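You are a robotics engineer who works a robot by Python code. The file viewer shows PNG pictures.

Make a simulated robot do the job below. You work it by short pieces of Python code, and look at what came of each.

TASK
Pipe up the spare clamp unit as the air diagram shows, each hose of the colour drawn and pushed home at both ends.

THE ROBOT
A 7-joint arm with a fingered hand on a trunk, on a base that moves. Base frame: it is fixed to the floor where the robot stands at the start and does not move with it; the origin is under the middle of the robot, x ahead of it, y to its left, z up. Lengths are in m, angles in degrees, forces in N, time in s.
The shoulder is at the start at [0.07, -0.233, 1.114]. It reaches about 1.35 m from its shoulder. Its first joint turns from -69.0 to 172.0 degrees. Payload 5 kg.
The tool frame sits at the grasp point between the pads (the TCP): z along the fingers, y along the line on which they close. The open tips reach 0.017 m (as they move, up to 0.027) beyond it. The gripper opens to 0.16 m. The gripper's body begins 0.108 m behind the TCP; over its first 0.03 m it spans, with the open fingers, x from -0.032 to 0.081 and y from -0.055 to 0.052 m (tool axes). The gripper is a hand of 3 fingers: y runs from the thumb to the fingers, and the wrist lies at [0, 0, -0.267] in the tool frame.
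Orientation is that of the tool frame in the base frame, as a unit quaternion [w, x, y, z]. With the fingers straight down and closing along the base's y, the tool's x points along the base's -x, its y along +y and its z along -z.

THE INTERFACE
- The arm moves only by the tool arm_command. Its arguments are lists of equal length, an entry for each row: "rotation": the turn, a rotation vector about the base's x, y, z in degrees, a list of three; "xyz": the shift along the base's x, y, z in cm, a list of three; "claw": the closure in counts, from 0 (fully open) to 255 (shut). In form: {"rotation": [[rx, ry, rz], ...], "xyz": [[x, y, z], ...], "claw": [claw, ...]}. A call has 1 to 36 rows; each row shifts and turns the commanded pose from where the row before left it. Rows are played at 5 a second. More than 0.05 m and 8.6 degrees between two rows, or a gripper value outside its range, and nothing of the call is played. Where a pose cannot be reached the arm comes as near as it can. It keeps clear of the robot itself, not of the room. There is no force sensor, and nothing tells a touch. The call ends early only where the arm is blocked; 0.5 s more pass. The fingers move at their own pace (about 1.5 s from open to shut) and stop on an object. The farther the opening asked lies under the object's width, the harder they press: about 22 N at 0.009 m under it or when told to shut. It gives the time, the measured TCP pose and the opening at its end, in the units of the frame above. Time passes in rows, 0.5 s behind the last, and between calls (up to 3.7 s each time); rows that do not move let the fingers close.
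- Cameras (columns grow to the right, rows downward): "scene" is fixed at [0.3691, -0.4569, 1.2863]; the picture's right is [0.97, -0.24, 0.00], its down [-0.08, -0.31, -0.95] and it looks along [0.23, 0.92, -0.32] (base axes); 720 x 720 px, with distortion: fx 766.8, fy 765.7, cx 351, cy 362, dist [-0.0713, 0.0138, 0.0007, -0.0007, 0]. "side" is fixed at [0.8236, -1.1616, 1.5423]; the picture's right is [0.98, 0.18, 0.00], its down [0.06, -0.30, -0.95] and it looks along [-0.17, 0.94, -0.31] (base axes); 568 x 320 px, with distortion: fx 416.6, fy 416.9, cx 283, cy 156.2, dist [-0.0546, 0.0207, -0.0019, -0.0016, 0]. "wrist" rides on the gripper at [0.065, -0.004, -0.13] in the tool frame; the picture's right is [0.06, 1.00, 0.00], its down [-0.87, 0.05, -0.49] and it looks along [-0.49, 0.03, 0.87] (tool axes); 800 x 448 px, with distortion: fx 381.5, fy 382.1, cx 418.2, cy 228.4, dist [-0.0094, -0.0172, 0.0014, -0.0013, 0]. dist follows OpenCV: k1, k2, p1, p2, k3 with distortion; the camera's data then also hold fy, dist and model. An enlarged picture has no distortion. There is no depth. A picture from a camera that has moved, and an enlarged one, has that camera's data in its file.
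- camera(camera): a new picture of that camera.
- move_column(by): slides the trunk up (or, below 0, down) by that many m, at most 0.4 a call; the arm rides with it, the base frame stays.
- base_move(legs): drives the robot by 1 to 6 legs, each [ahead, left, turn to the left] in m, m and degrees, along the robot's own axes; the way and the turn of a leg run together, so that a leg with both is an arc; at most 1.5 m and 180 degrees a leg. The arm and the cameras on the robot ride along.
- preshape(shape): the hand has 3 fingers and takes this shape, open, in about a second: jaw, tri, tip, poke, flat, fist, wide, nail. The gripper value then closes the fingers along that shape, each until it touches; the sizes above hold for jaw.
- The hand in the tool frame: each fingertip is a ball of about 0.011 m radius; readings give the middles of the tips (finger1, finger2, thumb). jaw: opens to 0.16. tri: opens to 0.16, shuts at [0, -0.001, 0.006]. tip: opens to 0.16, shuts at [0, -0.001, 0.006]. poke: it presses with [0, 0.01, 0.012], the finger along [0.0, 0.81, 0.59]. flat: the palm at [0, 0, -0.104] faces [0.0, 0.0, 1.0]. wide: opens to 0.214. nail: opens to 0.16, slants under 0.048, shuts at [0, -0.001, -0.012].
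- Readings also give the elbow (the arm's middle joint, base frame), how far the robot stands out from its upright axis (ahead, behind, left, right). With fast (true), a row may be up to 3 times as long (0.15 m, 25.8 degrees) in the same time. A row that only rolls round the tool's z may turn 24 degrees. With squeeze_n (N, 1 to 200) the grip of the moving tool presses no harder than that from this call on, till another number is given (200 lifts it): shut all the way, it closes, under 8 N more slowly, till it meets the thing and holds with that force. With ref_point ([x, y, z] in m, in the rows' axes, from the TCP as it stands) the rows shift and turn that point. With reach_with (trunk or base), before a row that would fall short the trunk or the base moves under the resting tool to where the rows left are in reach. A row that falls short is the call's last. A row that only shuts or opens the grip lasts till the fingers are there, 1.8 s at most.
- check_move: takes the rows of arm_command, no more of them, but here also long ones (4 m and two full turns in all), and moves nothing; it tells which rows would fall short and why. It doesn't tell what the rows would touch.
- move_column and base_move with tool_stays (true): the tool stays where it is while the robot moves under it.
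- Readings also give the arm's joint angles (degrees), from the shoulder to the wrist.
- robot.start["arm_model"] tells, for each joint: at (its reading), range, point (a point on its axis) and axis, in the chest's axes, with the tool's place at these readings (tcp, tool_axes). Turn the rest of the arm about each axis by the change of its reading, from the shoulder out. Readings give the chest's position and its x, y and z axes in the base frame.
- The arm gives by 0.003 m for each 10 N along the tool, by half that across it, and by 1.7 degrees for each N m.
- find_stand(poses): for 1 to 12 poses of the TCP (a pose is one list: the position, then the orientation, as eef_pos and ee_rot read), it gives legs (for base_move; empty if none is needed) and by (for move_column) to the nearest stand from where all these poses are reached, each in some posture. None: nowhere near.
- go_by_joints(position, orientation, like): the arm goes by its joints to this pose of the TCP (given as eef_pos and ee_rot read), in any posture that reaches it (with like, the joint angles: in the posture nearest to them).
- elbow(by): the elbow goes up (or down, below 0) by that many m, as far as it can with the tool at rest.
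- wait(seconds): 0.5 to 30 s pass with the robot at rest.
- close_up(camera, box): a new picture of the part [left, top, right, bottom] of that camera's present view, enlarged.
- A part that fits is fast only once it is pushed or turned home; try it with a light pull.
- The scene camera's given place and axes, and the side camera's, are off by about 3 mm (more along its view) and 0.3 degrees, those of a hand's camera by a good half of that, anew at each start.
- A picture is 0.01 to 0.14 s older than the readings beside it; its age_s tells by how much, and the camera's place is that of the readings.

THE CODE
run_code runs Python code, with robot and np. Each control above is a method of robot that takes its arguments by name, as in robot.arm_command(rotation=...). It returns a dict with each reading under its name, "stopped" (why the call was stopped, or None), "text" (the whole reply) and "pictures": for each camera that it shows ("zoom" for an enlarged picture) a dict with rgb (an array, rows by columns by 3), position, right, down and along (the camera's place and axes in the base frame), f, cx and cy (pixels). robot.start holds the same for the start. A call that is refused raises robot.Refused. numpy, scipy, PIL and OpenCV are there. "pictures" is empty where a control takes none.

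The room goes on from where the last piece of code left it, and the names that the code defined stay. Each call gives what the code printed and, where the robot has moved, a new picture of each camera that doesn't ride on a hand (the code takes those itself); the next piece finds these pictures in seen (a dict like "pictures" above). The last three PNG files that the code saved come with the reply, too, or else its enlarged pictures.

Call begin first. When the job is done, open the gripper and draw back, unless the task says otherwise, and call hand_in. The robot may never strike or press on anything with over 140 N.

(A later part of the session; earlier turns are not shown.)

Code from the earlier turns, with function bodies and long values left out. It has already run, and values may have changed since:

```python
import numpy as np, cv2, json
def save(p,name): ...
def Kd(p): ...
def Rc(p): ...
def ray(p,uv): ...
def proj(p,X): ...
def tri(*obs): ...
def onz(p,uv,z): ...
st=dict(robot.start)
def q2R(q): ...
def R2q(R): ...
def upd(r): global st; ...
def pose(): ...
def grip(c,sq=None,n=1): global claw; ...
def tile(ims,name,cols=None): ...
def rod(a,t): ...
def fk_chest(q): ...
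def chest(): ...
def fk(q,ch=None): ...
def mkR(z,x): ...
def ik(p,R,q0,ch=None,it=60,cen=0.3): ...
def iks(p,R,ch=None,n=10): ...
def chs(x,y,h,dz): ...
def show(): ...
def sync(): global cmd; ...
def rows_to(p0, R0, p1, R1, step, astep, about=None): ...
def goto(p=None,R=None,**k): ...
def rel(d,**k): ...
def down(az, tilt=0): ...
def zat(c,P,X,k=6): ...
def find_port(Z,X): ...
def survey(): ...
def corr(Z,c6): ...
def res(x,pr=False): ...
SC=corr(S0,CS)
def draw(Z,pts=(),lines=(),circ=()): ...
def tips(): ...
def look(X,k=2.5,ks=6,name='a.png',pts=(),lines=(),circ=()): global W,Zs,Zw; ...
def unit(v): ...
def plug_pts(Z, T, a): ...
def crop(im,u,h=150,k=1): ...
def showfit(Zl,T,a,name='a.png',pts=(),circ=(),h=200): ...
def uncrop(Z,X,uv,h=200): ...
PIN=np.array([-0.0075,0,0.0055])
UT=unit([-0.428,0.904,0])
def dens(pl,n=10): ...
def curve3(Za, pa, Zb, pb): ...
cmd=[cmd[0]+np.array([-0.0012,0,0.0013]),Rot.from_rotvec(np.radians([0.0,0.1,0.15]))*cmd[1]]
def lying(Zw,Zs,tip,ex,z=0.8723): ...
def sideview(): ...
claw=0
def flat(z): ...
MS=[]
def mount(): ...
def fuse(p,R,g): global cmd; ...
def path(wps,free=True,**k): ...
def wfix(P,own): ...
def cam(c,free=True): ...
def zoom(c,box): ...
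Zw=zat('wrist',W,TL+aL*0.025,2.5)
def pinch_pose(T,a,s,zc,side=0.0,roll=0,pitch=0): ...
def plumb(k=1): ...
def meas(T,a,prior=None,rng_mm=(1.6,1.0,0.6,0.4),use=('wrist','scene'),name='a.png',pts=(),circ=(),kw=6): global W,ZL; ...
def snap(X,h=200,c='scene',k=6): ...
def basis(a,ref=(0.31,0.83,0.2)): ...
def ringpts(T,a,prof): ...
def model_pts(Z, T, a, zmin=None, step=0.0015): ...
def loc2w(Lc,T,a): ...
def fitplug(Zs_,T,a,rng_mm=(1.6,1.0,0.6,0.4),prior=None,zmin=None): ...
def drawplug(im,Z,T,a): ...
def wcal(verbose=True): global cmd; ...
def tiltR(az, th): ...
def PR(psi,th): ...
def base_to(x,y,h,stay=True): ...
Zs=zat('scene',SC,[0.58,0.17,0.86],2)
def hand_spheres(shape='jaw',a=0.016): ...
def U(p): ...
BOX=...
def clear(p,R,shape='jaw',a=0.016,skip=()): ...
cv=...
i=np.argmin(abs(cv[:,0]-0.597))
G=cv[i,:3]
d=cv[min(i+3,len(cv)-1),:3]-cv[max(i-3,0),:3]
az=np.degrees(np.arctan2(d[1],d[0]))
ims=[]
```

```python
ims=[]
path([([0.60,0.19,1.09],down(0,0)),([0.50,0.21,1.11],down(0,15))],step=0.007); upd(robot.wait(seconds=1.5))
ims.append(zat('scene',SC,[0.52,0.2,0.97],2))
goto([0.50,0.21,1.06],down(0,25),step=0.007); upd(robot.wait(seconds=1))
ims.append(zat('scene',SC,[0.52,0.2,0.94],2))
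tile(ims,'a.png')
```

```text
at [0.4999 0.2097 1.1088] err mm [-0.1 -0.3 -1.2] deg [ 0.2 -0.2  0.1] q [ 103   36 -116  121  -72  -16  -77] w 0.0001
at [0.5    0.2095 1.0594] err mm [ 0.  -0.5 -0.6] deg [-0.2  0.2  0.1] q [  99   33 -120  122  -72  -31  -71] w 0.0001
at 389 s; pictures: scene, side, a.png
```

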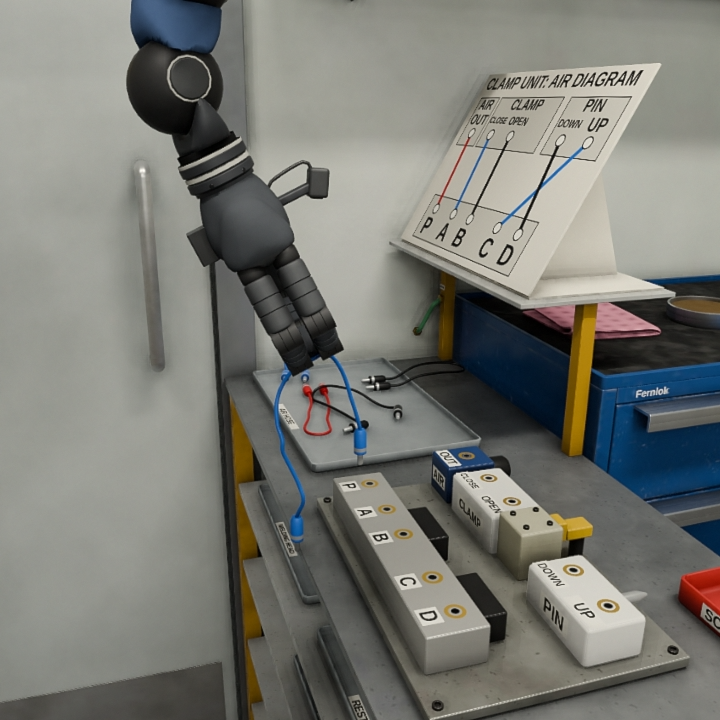

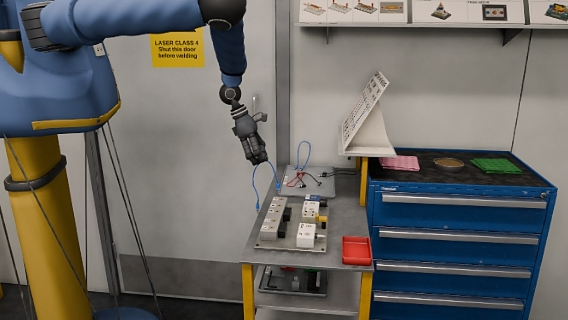

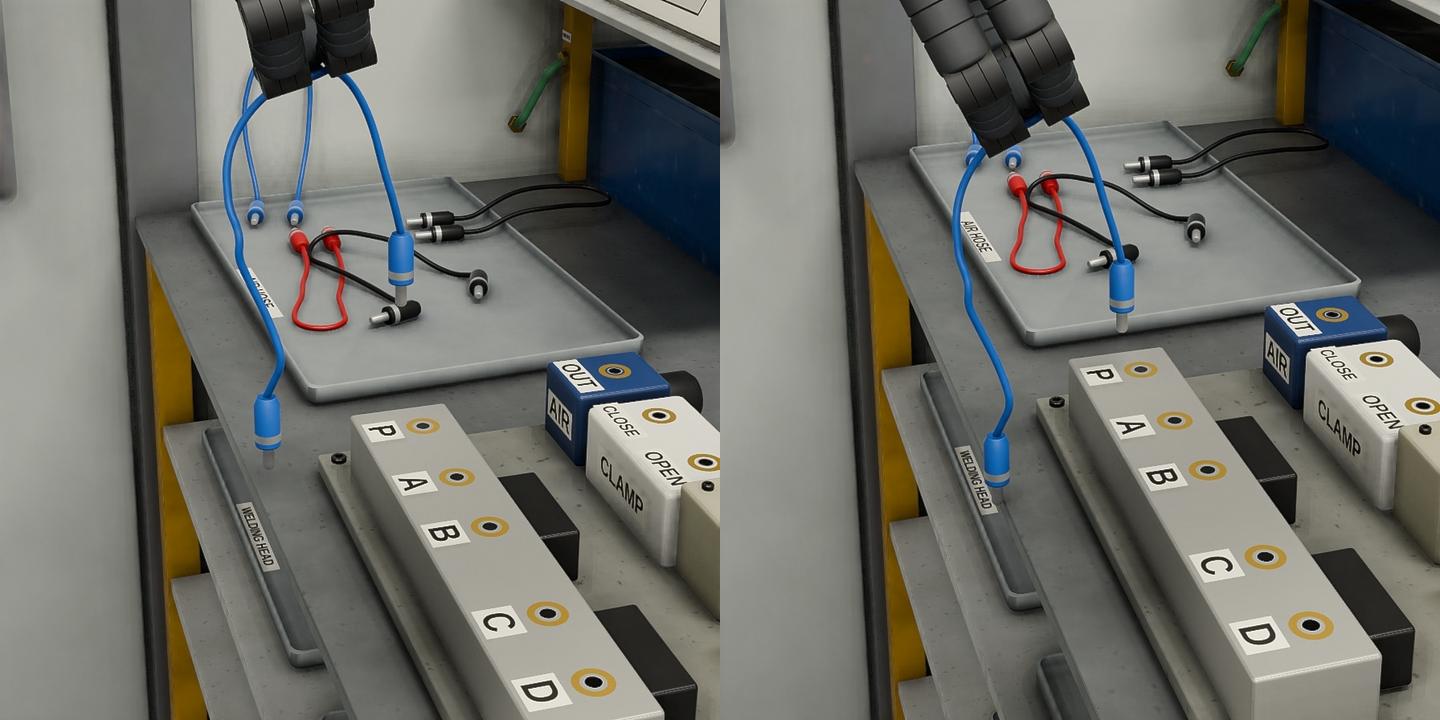

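```python
ims=[]
path([([0.487,0.21,1.06],None),([0.487,0.21,1.038],None),([0.53,0.21,1.033],None)],step=0.005)
ims.append(zat('scene',SC,[0.55,0.2,0.92],2.2))
path([([0.56,0.21,1.005],down(0,20)),([0.575,0.21,0.97],down(0,10))],step=0.005)
ims.append(zat('scene',SC,[0.55,0.2,0.92],2.2))
tile(ims,'a.png')
```

```text
at [0.5311 0.2087 1.0324] err mm [ 1.1 -1.3 -0.6] deg [0.1 0.1 0.1] q [  97   33 -121  118  -69  -32  -77] w 0.0001
at [0.5745 0.21   0.9683] err mm [-0.5  0.  -1.7] deg [ 0.1 -0.1 -0.3] q [  92   35 -118  102  -62  -14  -93] w 0.0001
at 397 s; pictures: scene, side, a.png
```

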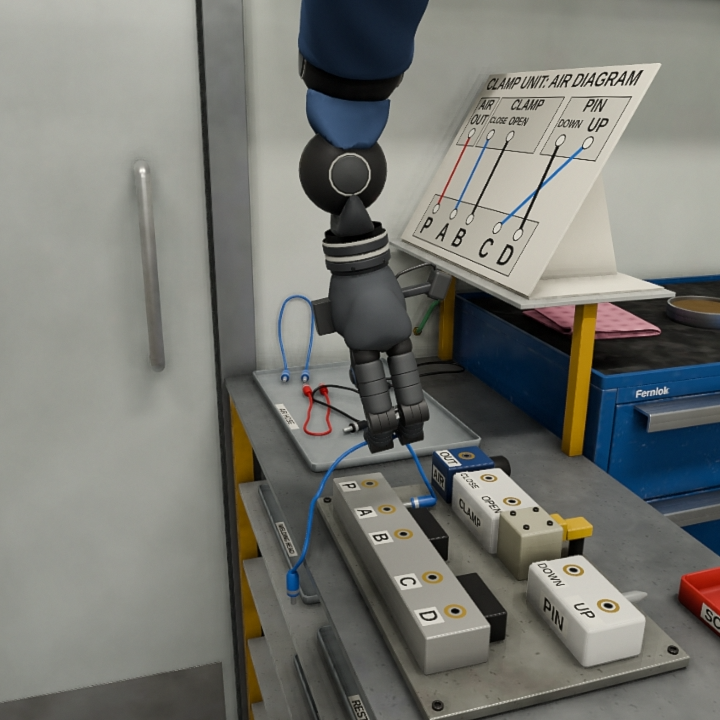

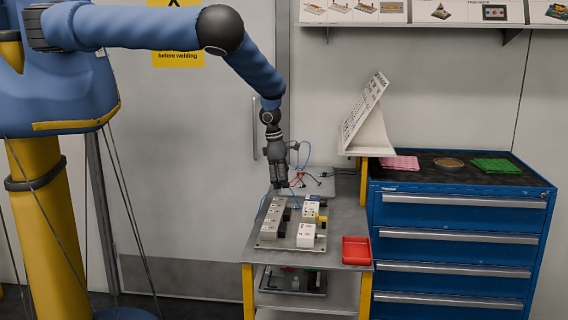

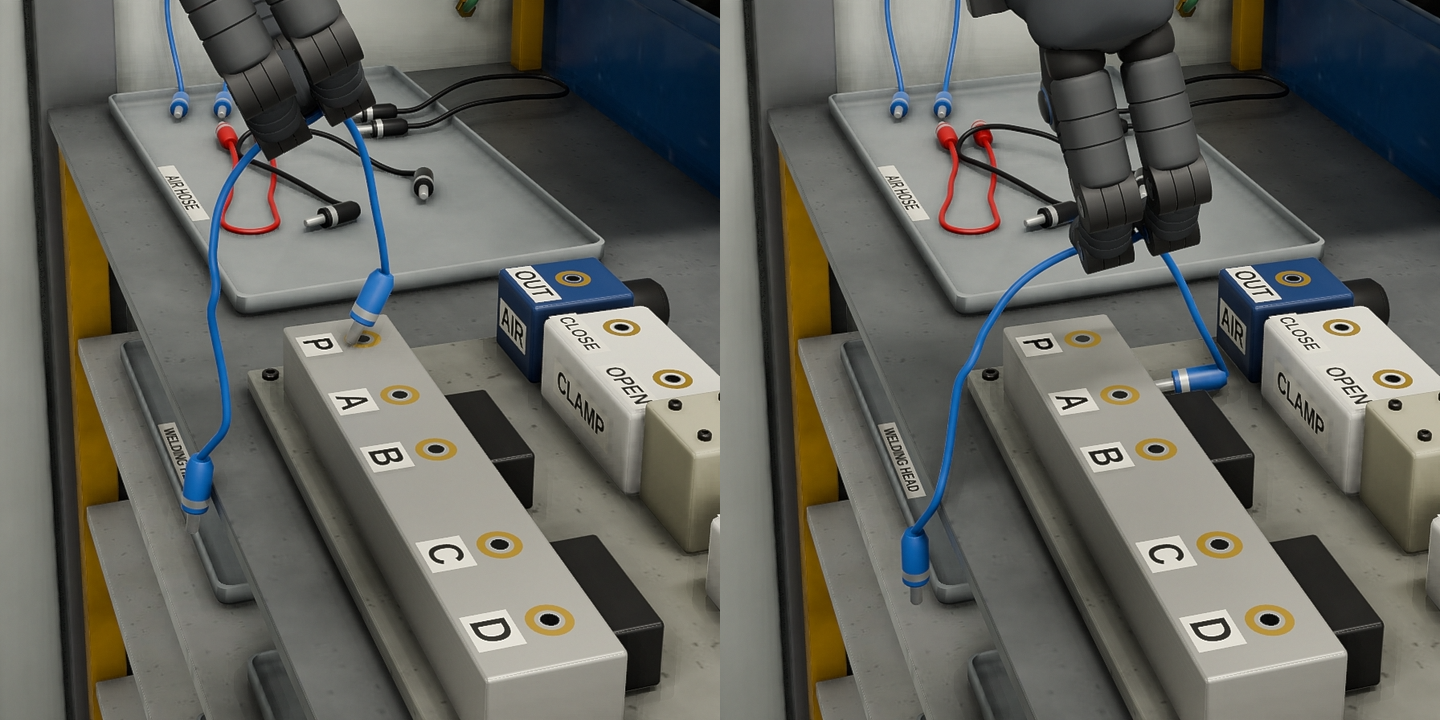

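```python
goto([0.545,0.21,0.919],down(0,10),step=0.005)
for c in (248,242,235,225): grip(c)
rel([0,0,0.05],step=0.01); upd(robot.wait(seconds=2))
Zs=zat('scene',SC,[0.53,0.2,0.84],2)
tile([Zs,cam('wrist')],'a.png')
```

```text
at [0.5452 0.211  0.9166] err mm [ 0.2  1.  -2.4] deg [ 0.1 -0.1 -0.3] q [  89   34 -120  104  -60  -18  -92] w 0.0001
at [0.5439 0.2115 0.9691] err mm [-1.2  1.2  0.9] deg [ 0.2 -0.1 -0.2] q [  93   35 -119  107  -63  -16  -90] w 0.018
at 406 s; pictures: scene, side, a.png
```

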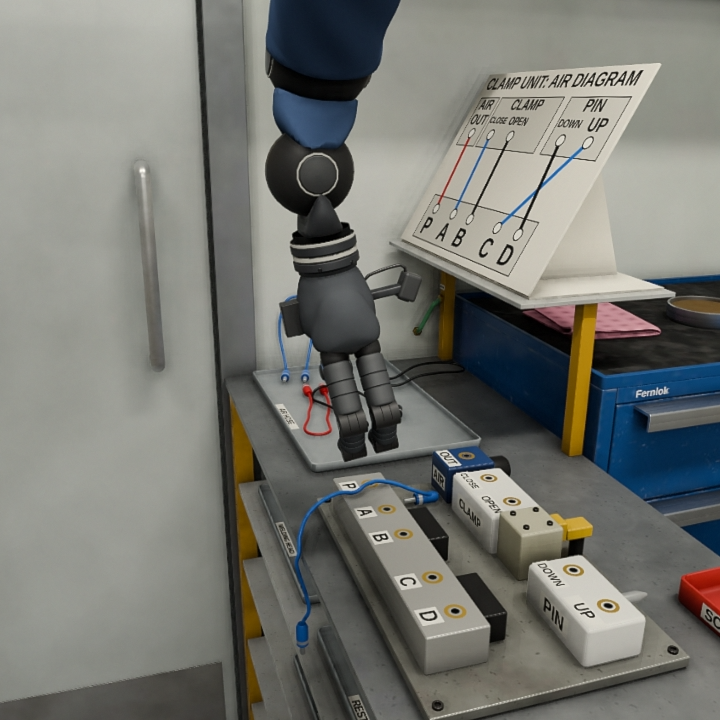

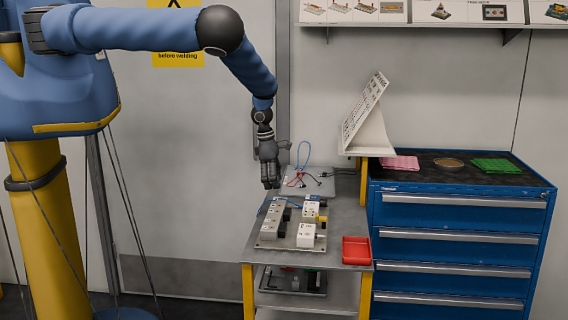

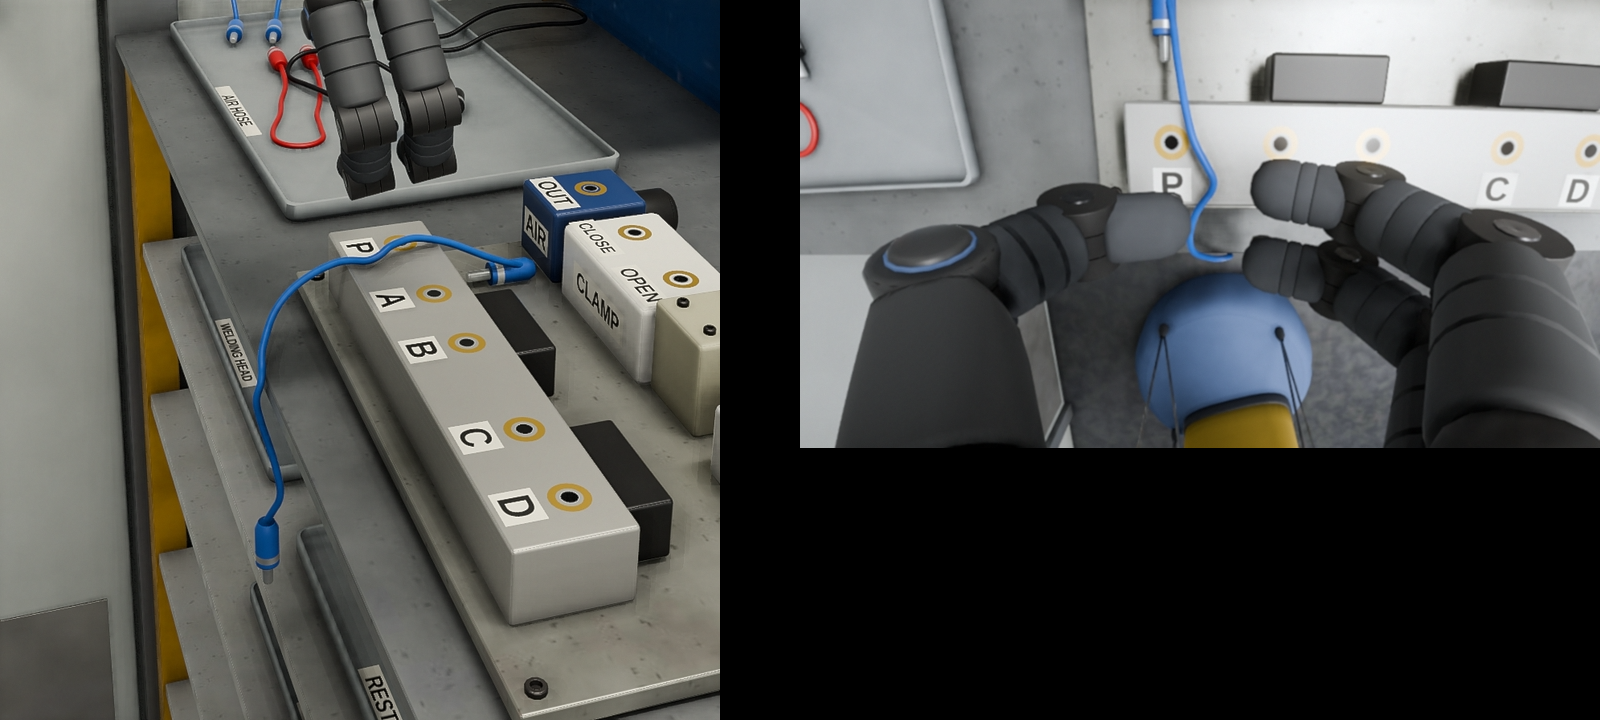

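```python
goto([0.50,0.2,1.0],down(0,15))
upd(robot.preshape(shape='jaw')); grip(205)
base_to(-0.34,0.07,20)
BOX['rail']=([-0.076,-0.26,0.826],[-0.04,0.62,0.86]); BOX['tier']=([-0.08,-0.26,0.674],[0.3,0.6,0.686]); BOX['tray1']=([-0.058,-0.2,0.68],[0.3,0.6,0.70])
R=PR(2.4,48)
path([([0.42,0.2,0.95],PR(2.4,40)),([0.41,0.195,0.78],R)],step=0.015)
print(st['elbow'])
W=cam('wrist'); Zs=zat('scene',SC,[0.47,0.2,0.78],3)
tile([Zs,W],'a.png')
```

```text
at [0.5    0.2012 0.9993] err mm [ 0.   1.2 -0.7] deg [-0.  -0.4  0.3] q [  94   35 -119  116  -66  -24  -82] w 0.018
base [-0.3423, 0.0717, 20.0] tool err [ 1.8  1.2 -0.9] q [  94.   29. -117.   97.  -64.  -15.  -93.] elbow [0.3665, -0.1782, 1.536]
at [0.4104 0.1953 0.7804] err mm [0.4 0.3 0.4] deg [ 0.1 -0.3 -0.4] q [  73   19 -131   97  -53  -69 -106] w 0.0321
[0.345, -0.0885, 1.3417]
at 419 s; pictures: scene, side, a.png
```

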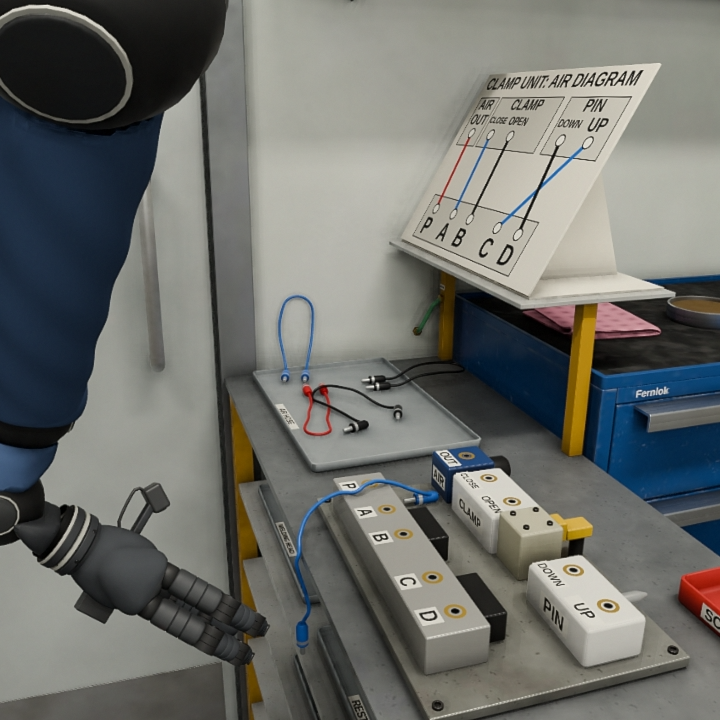

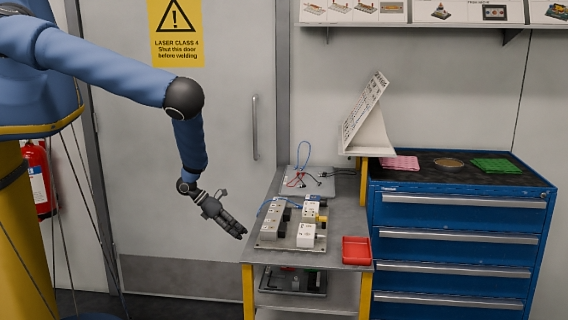

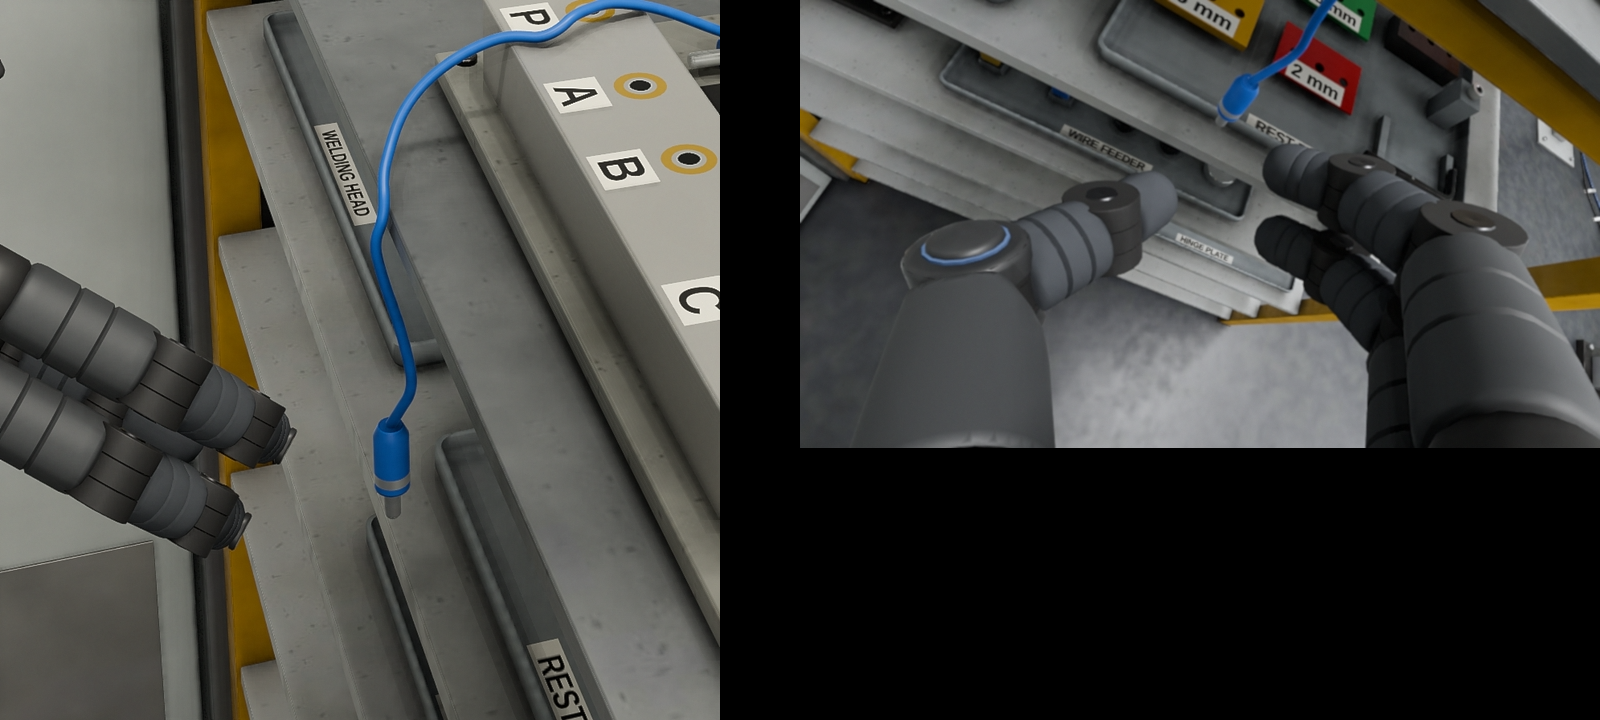

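```python
X,e=tri((W,(439,96)),(Zs,(392,455))); print(X,e)
TH,aH=meas(X-[0,0,0.027],np.array([0,0,1.]),plumb(0.5),rng_mm=(3,2,1.2,0.7,0.4),kw=4)
for th in (40,45,50,55,60):
    R=PR(2.4,th); print(th,clear(TH+[0,0,0.029]-R.apply(PIN),R,a=0.026))
```

```text
[0.4802 0.2031 0.7584] [0.0004 0.0004]
tip [0.4802 0.2029 0.7329] axis [-0.0006 -0.011   0.9999]
40 {'rail': np.float64(-11.3), 'top': np.float64(-0.0), 'plate': np.float64(32.0)}
45 {'rail': np.float64(-9.2), 'top': np.float64(6.3), 'plate': np.float64(36.9)}
50 {'rail': np.float64(-5.3), 'top': np.float64(9.6), 'plate': np.float64(41.8)}
55 {'rail': np.float64(-0.4), 'top': np.float64(13.2), 'plate': np.float64(45.9)}
60 {'rail': np.float64(1.9), 'top': np.float64(17.9), 'plate': np.float64(49.2)}
at 419 s; pictures: a.png
```

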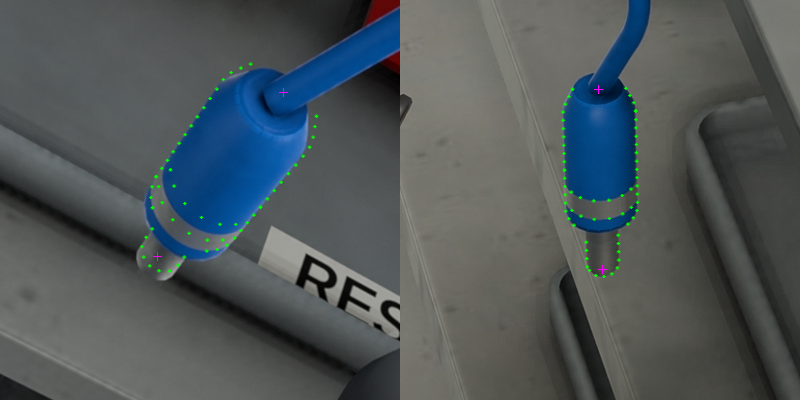

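```python
def reach(p,R):
    a,b=rows_to(*cmd,np.array(p,float),R,0.2,25)
    t=robot.check_move(rotation=a,xyz=b,claw=[claw]*len(a))['text']; return 'every row is in reach' in t
for psi in (-10,-20,-30,-40):
  for th in (45,50,55):
    R=PR(psi,th); p=TH+[0,0,0.029]-R.apply(PIN); q,e,m,pts=ik(p,R,st['joint angles'])
    print(psi,th,{k:float(v) for k,v in clear(p,R,a=0.023).items()},reach(p,R),np.round(q),round(e,4),pts[3].round(2))
```

```text
-10 45 {'rail': -1.7, 'top': 10.9, 'plate': 45.0} True [  61.   24. -105.   84.  -56.  -69. -120.] 0.0 [ 0.31 -0.15  1.25]
-10 50 {'rail': 2.3, 'top': 14.7, 'plate': 48.9} True [  60.   22. -107.   84.  -55.  -74. -119.] 0.0 [ 0.3  -0.14  1.25]
-10 55 {'rail': 4.7, 'top': 19.3, 'tray1': 52.0} True [  60.   21. -110.   83.  -55.  -79. -116.] 0.0 [ 0.3  -0.12  1.24]
-20 45 {'rail': 3.8, 'top': 14.8, 'plate': 50.0} True [  49.   22.  -84.   79.  -67.  -80. -120.] 0.0 [ 0.25 -0.15  1.17]
-20 50 {'rail': 6.0, 'top': 19.0, 'tray1': 51.0} True [  49.   21.  -86.   79.  -63.  -85. -122.] 0.0 [ 0.25 -0.14  1.17]
-20 55 {'rail': 9.0, 'top': 23.8, 'tray1': 50.7} True [  49.   20.  -89.   78.  -60.  -89. -121.] 0.0 [ 0.25 -0.13  1.17]
-30 45 {'rail': 7.9, 'top': 19.1, 'tray1': 50.3} True [  66.   10. -115.   71.  -81.  -53.  -79.] 0.0 [ 0.31 -0.01  1.28]
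-30 50 {'rail': 10.4, 'top': 23.4, 'tray1': 50.0} True [  41.   18.  -70.   74.  -61.  -95. -128.] 0.0 [ 0.2  -0.13  1.11]
-30 55 {'rail': 12.6, 'top': 27.3, 'tray1': 49.8} True [  42.   17.  -75.   73.  -59.  -97. -126.] 0.0 [ 0.21 -0.12  1.12]
-40 45 {'rail': 12.4, 'top': 20.0, 'manifold': 45.3} True [  69.    5. -121.   64.  -84.  -41.  -69.] 0.0 [0.3  0.04 1.3 ]
-40 50 {'rail': 14.7, 'top': 26.0, 'tray1': 49.4} True [  37.   13.  -60.   69.  -58. -102. -131.] 0.0 [ 0.17 -0.1   1.09]
-40 55 {'rail': 15.7, 'top': 26.7, 'tray1': 49.1} True [  38.   13.  -65.   67.  -55. -104. -129.] 0.0 [ 0.18 -0.09  1.09]
at 419 s; pictures: scene, side
```

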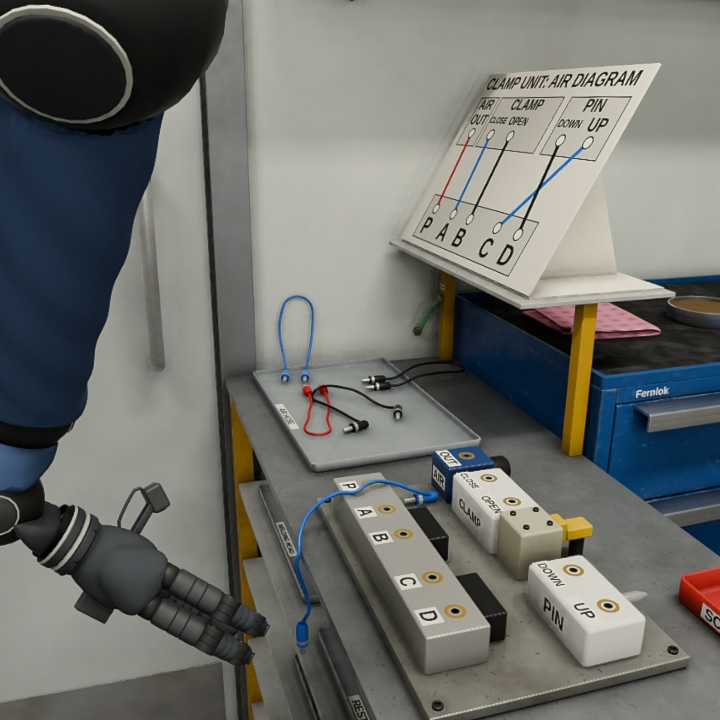

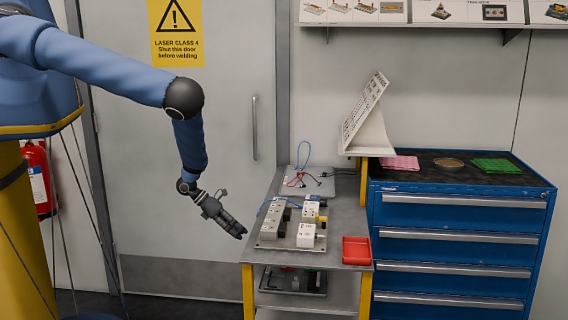

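```python
def hdir(psi): return np.array([np.cos(np.radians(psi)),np.sin(np.radians(psi)),0])
PSI,THT=-25,48
R=PR(PSI,THT); grip(203)
p=TH+[0,0,0.029]-R.apply(PIN)
goto(p-0.045*hdir(PSI),R,step=0.01)
TH,aH=meas(TH,aH,plumb(0.5),kw=4,name=None)
p=TH+[0,0,0.029]-R.apply(PIN)
goto(p+R.apply(UT)*0.002,step=0.005); goto(p,step=0.003)
upd(robot.wait(seconds=1))
look(TH+[0,0,0.025],k=3,pts=[cmd[0]+cmd[1].apply(PIN)])
```

```text
at [0.4428 0.2244 0.7719] err mm [ 1.6 -0.2  1.3] deg [ 0.1 -0.1  0.3] q [  69    6 -123   76  -84  -53  -69] w 0.0329
tip [0.4801 0.2021 0.7335] axis [-0.0006 -0.0092  1.    ]
at [0.4809 0.2044 0.7705] err mm [-0.1  1.4 -0.7] deg [-0.2  0.1  0.1] q [  70    9 -123   75  -79  -53  -76] w 0.0329
at [0.4816 0.2035 0.7707] err mm [-0.3 -1.3 -0.5] deg [ 0.1  0.1 -0. ] q [  70    9 -123   75  -79  -53  -76] w 0.0329
at 425 s; pictures: scene, side, a.png
```

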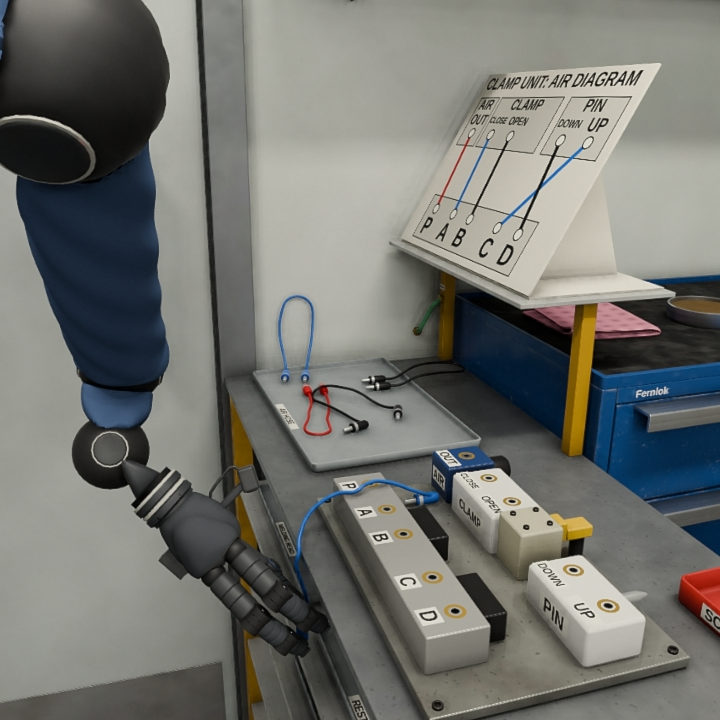

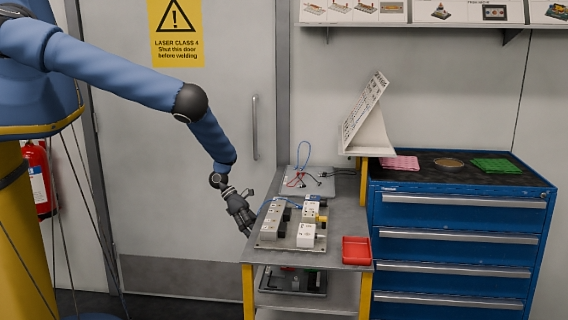

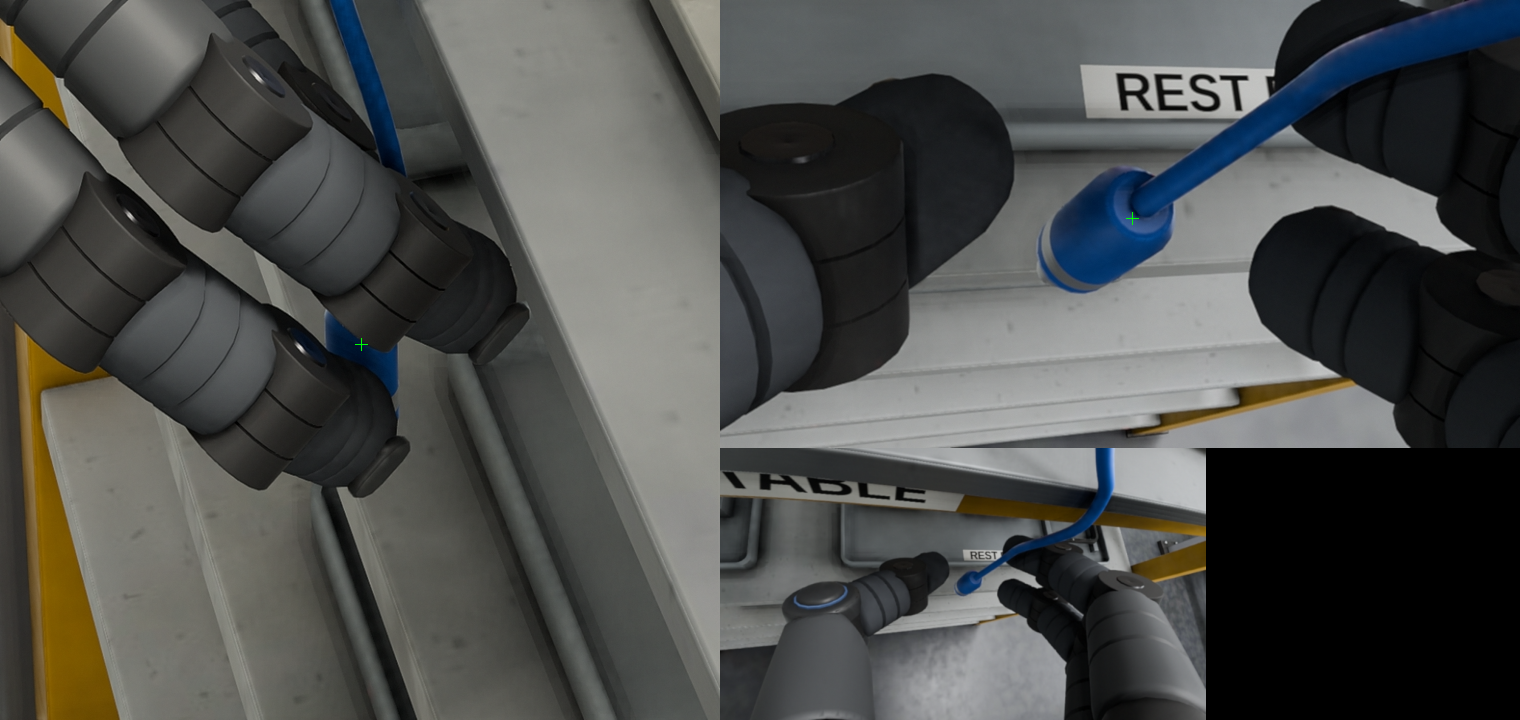

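```python
W=cam('wrist'); Zw=zat('wrist',W,TH+[0,0,0.025],4)
z0=TH[2]
T1,a1=fitplug([Zw],TH-0.003*hdir(PSI),aH,rng_mm=(3,2,1.2,0.7,0.4),prior=lambda T,a:np.r_[np.tile(a[:2]*2,20),np.tile((T[2]-z0)*30,10)])
print(T1,a1,(T1-TH)*1000)
showfit([Zw],T1,a1,pts=[cmd[0]+cmd[1].apply(PIN)])
```

```text
[0.4804 0.2025 0.7288] [-0.002   0.0068  1.    ] [ 0.2643  0.4385 -4.6804]
at 425 s; pictures: a.png
```

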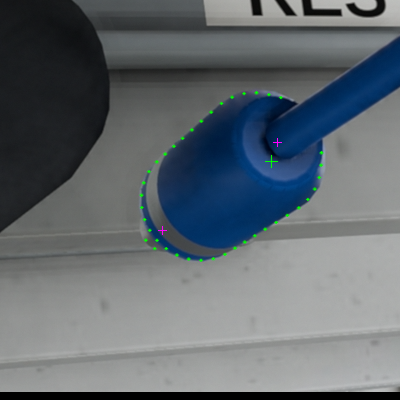

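```python
print(st['fingertips'], pose()[0]-cmd[0])
look(TH+[0,0,0.025],k=3,pts=[cmd[0]+cmd[1].apply(PIN)],circ=[(t,0.011) for t in tips()])
print(mount()[0],len(MS),np.mean([m[0] for m in MS],0),np.degrees(mount()[1].as_rotvec()))
```

```text
[[0.0145, 0.0271, 0.0049], [-0.0157, 0.0273, 0.0056], [0.0, -0.0277, 0.0047]] [ 0.     -0.0005 -0.0005]
[ 0.0653 -0.004  -0.1305] 38 [ 0.0653 -0.004  -0.1306] [-23.5832 -22.1983  84.3455]
at 425 s; pictures: a.png
```

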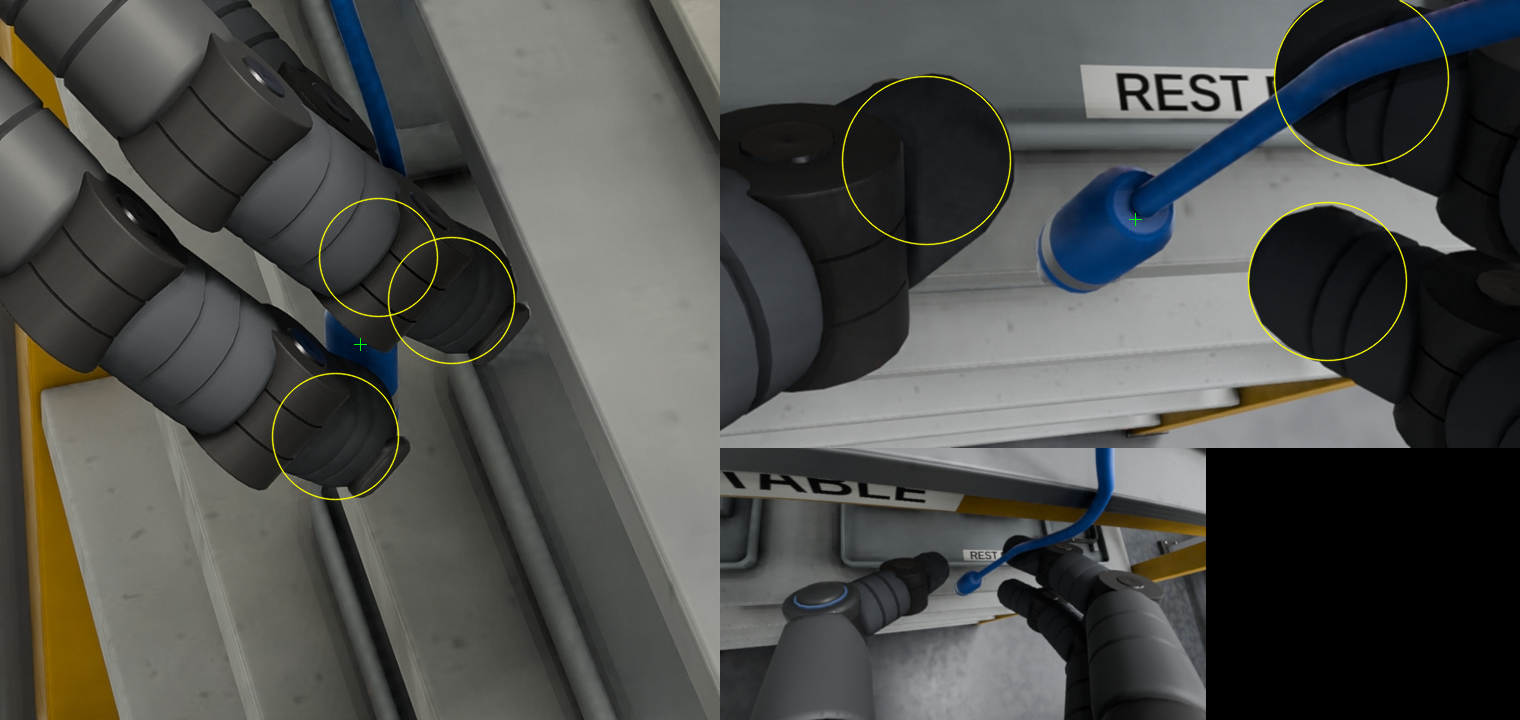

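```python
rel(-0.035*hdir(PSI),step=0.006); upd(robot.wait(seconds=1))
T1,a1=meas(TH,aH,None,rng_mm=(3,2,1.2,0.7,0.4),kw=4,name='a.png')
Ts,as_=fitplug([ZL[1]],T1,a1,prior=plumb(1)); Tw,aw=fitplug([ZL[0]],T1,a1,prior=plumb(1)); print(Ts,Tw)
```

```text
at [0.4505 0.2199 0.7715] err mm [0.6 1.  0.3] deg [-0.   0.1  0.1] q [  69    7 -123   76  -83  -53  -71] w 0.0329
tip [0.48   0.2047 0.7329] axis [-0.007  -0.0019  1.    ]
[0.4832 0.2248 0.7161] [0.48   0.2046 0.7336]
at 428 s; pictures: scene, side, a.png
```

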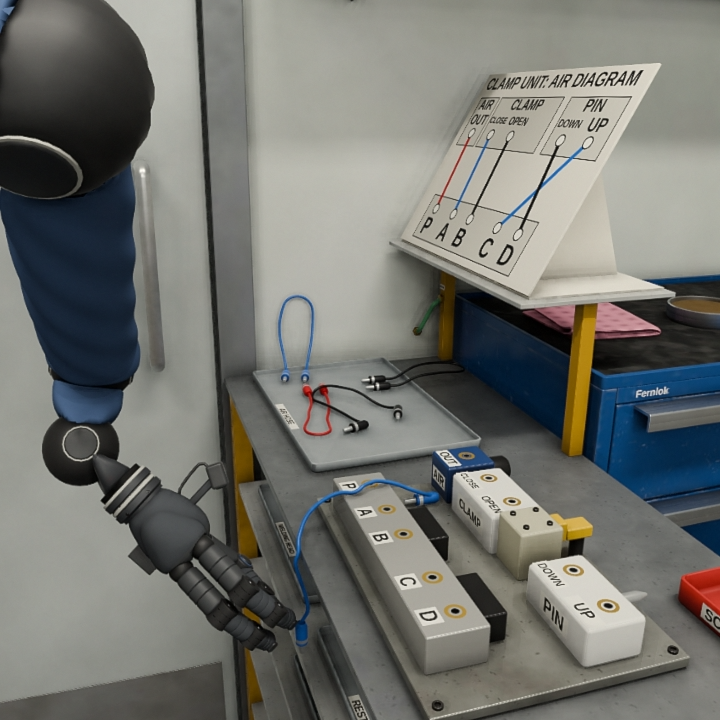

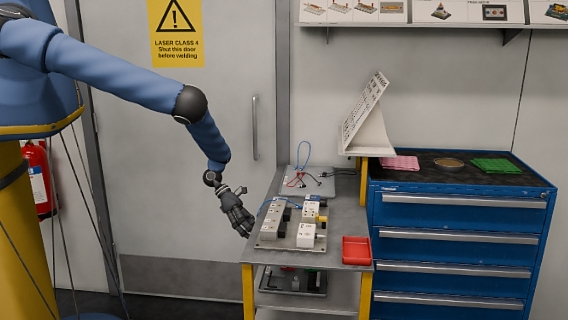

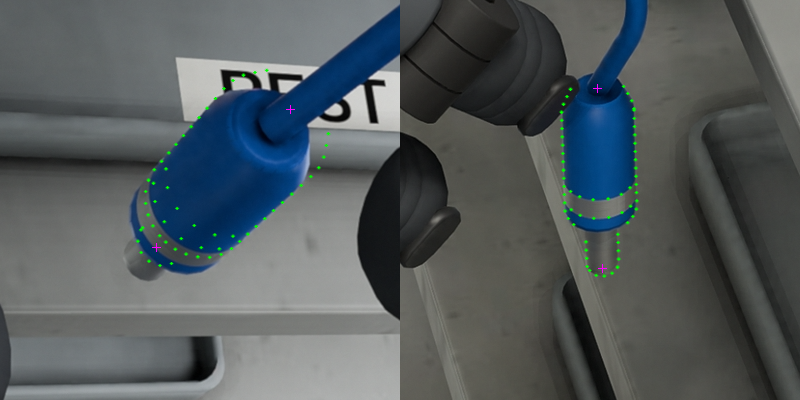

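```python
p=np.array([0.480,0.2038,0.7329])+[0,0,0.0278]-0.0015*hdir(PSI)-R.apply(PIN)
goto(p+R.apply(UT)*0.001,R,step=0.005); upd(robot.wait(seconds=1))
grip(222); grip(255,sq=6); print(st['gripper_width'],st['fingertips'])
grip(255,sq=22,n=4); print(st['gripper_width'],st['fingertips'])
rel(-0.04*hdir(PSI)+[0,0,0.01],step=0.008); print(st['gripper_width'],st['fingertips'])
look(cmd[0]+cmd[1].apply(PIN)-[0,0,0.005],k=3)
```

```text
at [0.4798 0.2059 0.7701] err mm [-0.2 -0.3  0.7] deg [-0.   0.1 -0.2] q [  70    8 -123   74  -79  -52  -76] w 0.0329
0.0017 [[0.0151, 0.0057, 0.0054], [-0.0146, 0.0144, 0.0072], [0.0004, -0.0152, 0.0051]]
0.0 [[0.0163, 0.0005, 0.0038], [-0.0146, 0.0144, 0.0072], [0.0, -0.0111, 0.0042]]
at [0.4458 0.2234 0.7794] err mm [ 2.1  0.4 -0.3] deg [ 0.1  0.1 -0.1] q [  71    5 -126   76  -84  -50  -68] w 0.0
0.0 [[0.0147, -0.0005, 0.0036], [-0.0151, 0.0145, 0.0068], [0.0008, -0.0095, 0.0037]]
at 436 s; pictures: scene, side, a.png
```

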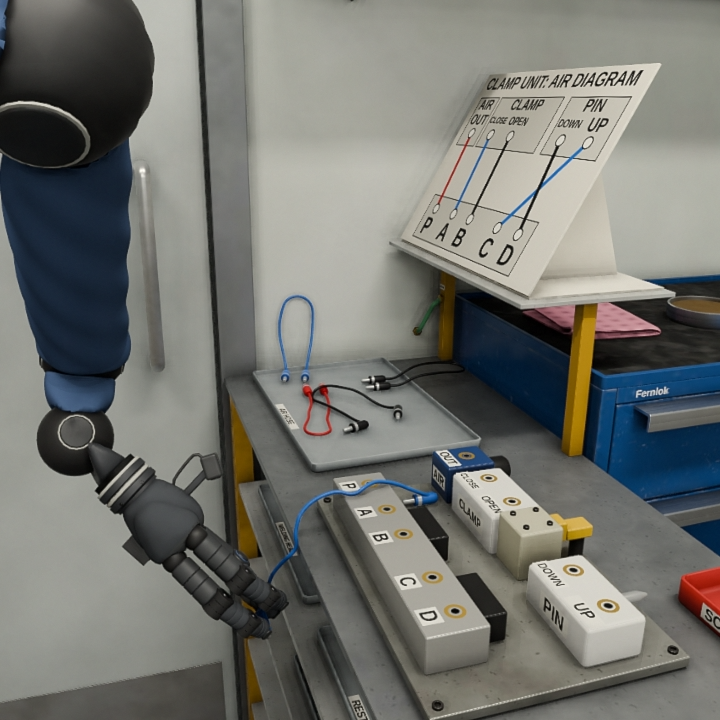

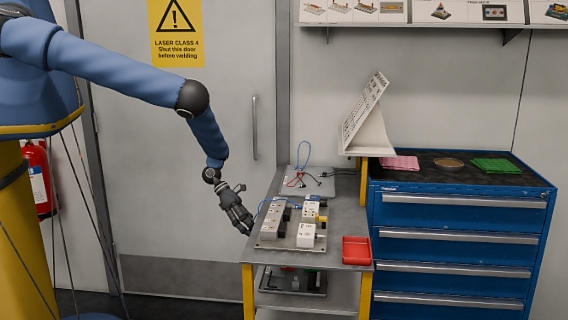

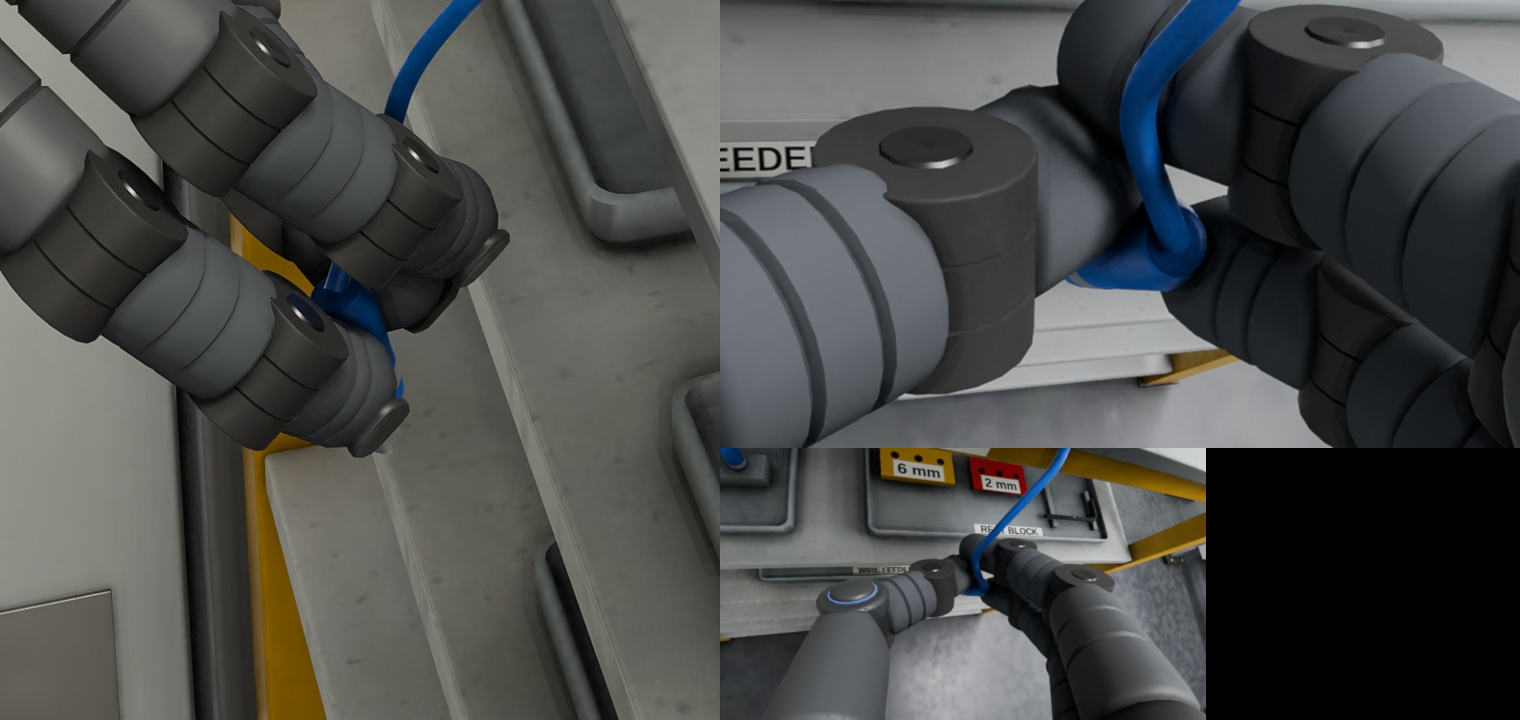

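```python
grip(255,sq=12,n=3); print(st['fingertips'])
path([([0.43,0.215,0.88],PR(-15,45)),([0.46,0.2,1.0],PR(0,40)),([0.55,0.19,1.08],PR(10,30))],step=0.012,astep=3); print(st['fingertips'])
look(cmd[0]+cmd[1].apply(PIN)-[0,0,0.005],k=3)
```

```text
[[0.015, 0.001, 0.0039], [-0.0148, 0.0148, 0.0072], [0.0008, -0.0095, 0.0037]]
at [0.549  0.1892 1.0799] err mm [-1.  -0.8 -0.1] deg [ 0.2 -0.   0. ] q [  99   34 -120  104  -58  -28 -128] w 0.0
[[0.0145, 0.0005, 0.0045], [-0.0148, 0.0148, 0.0072], [0.0008, -0.0095, 0.0037]]
at 444 s; pictures: scene, side, a.png
```

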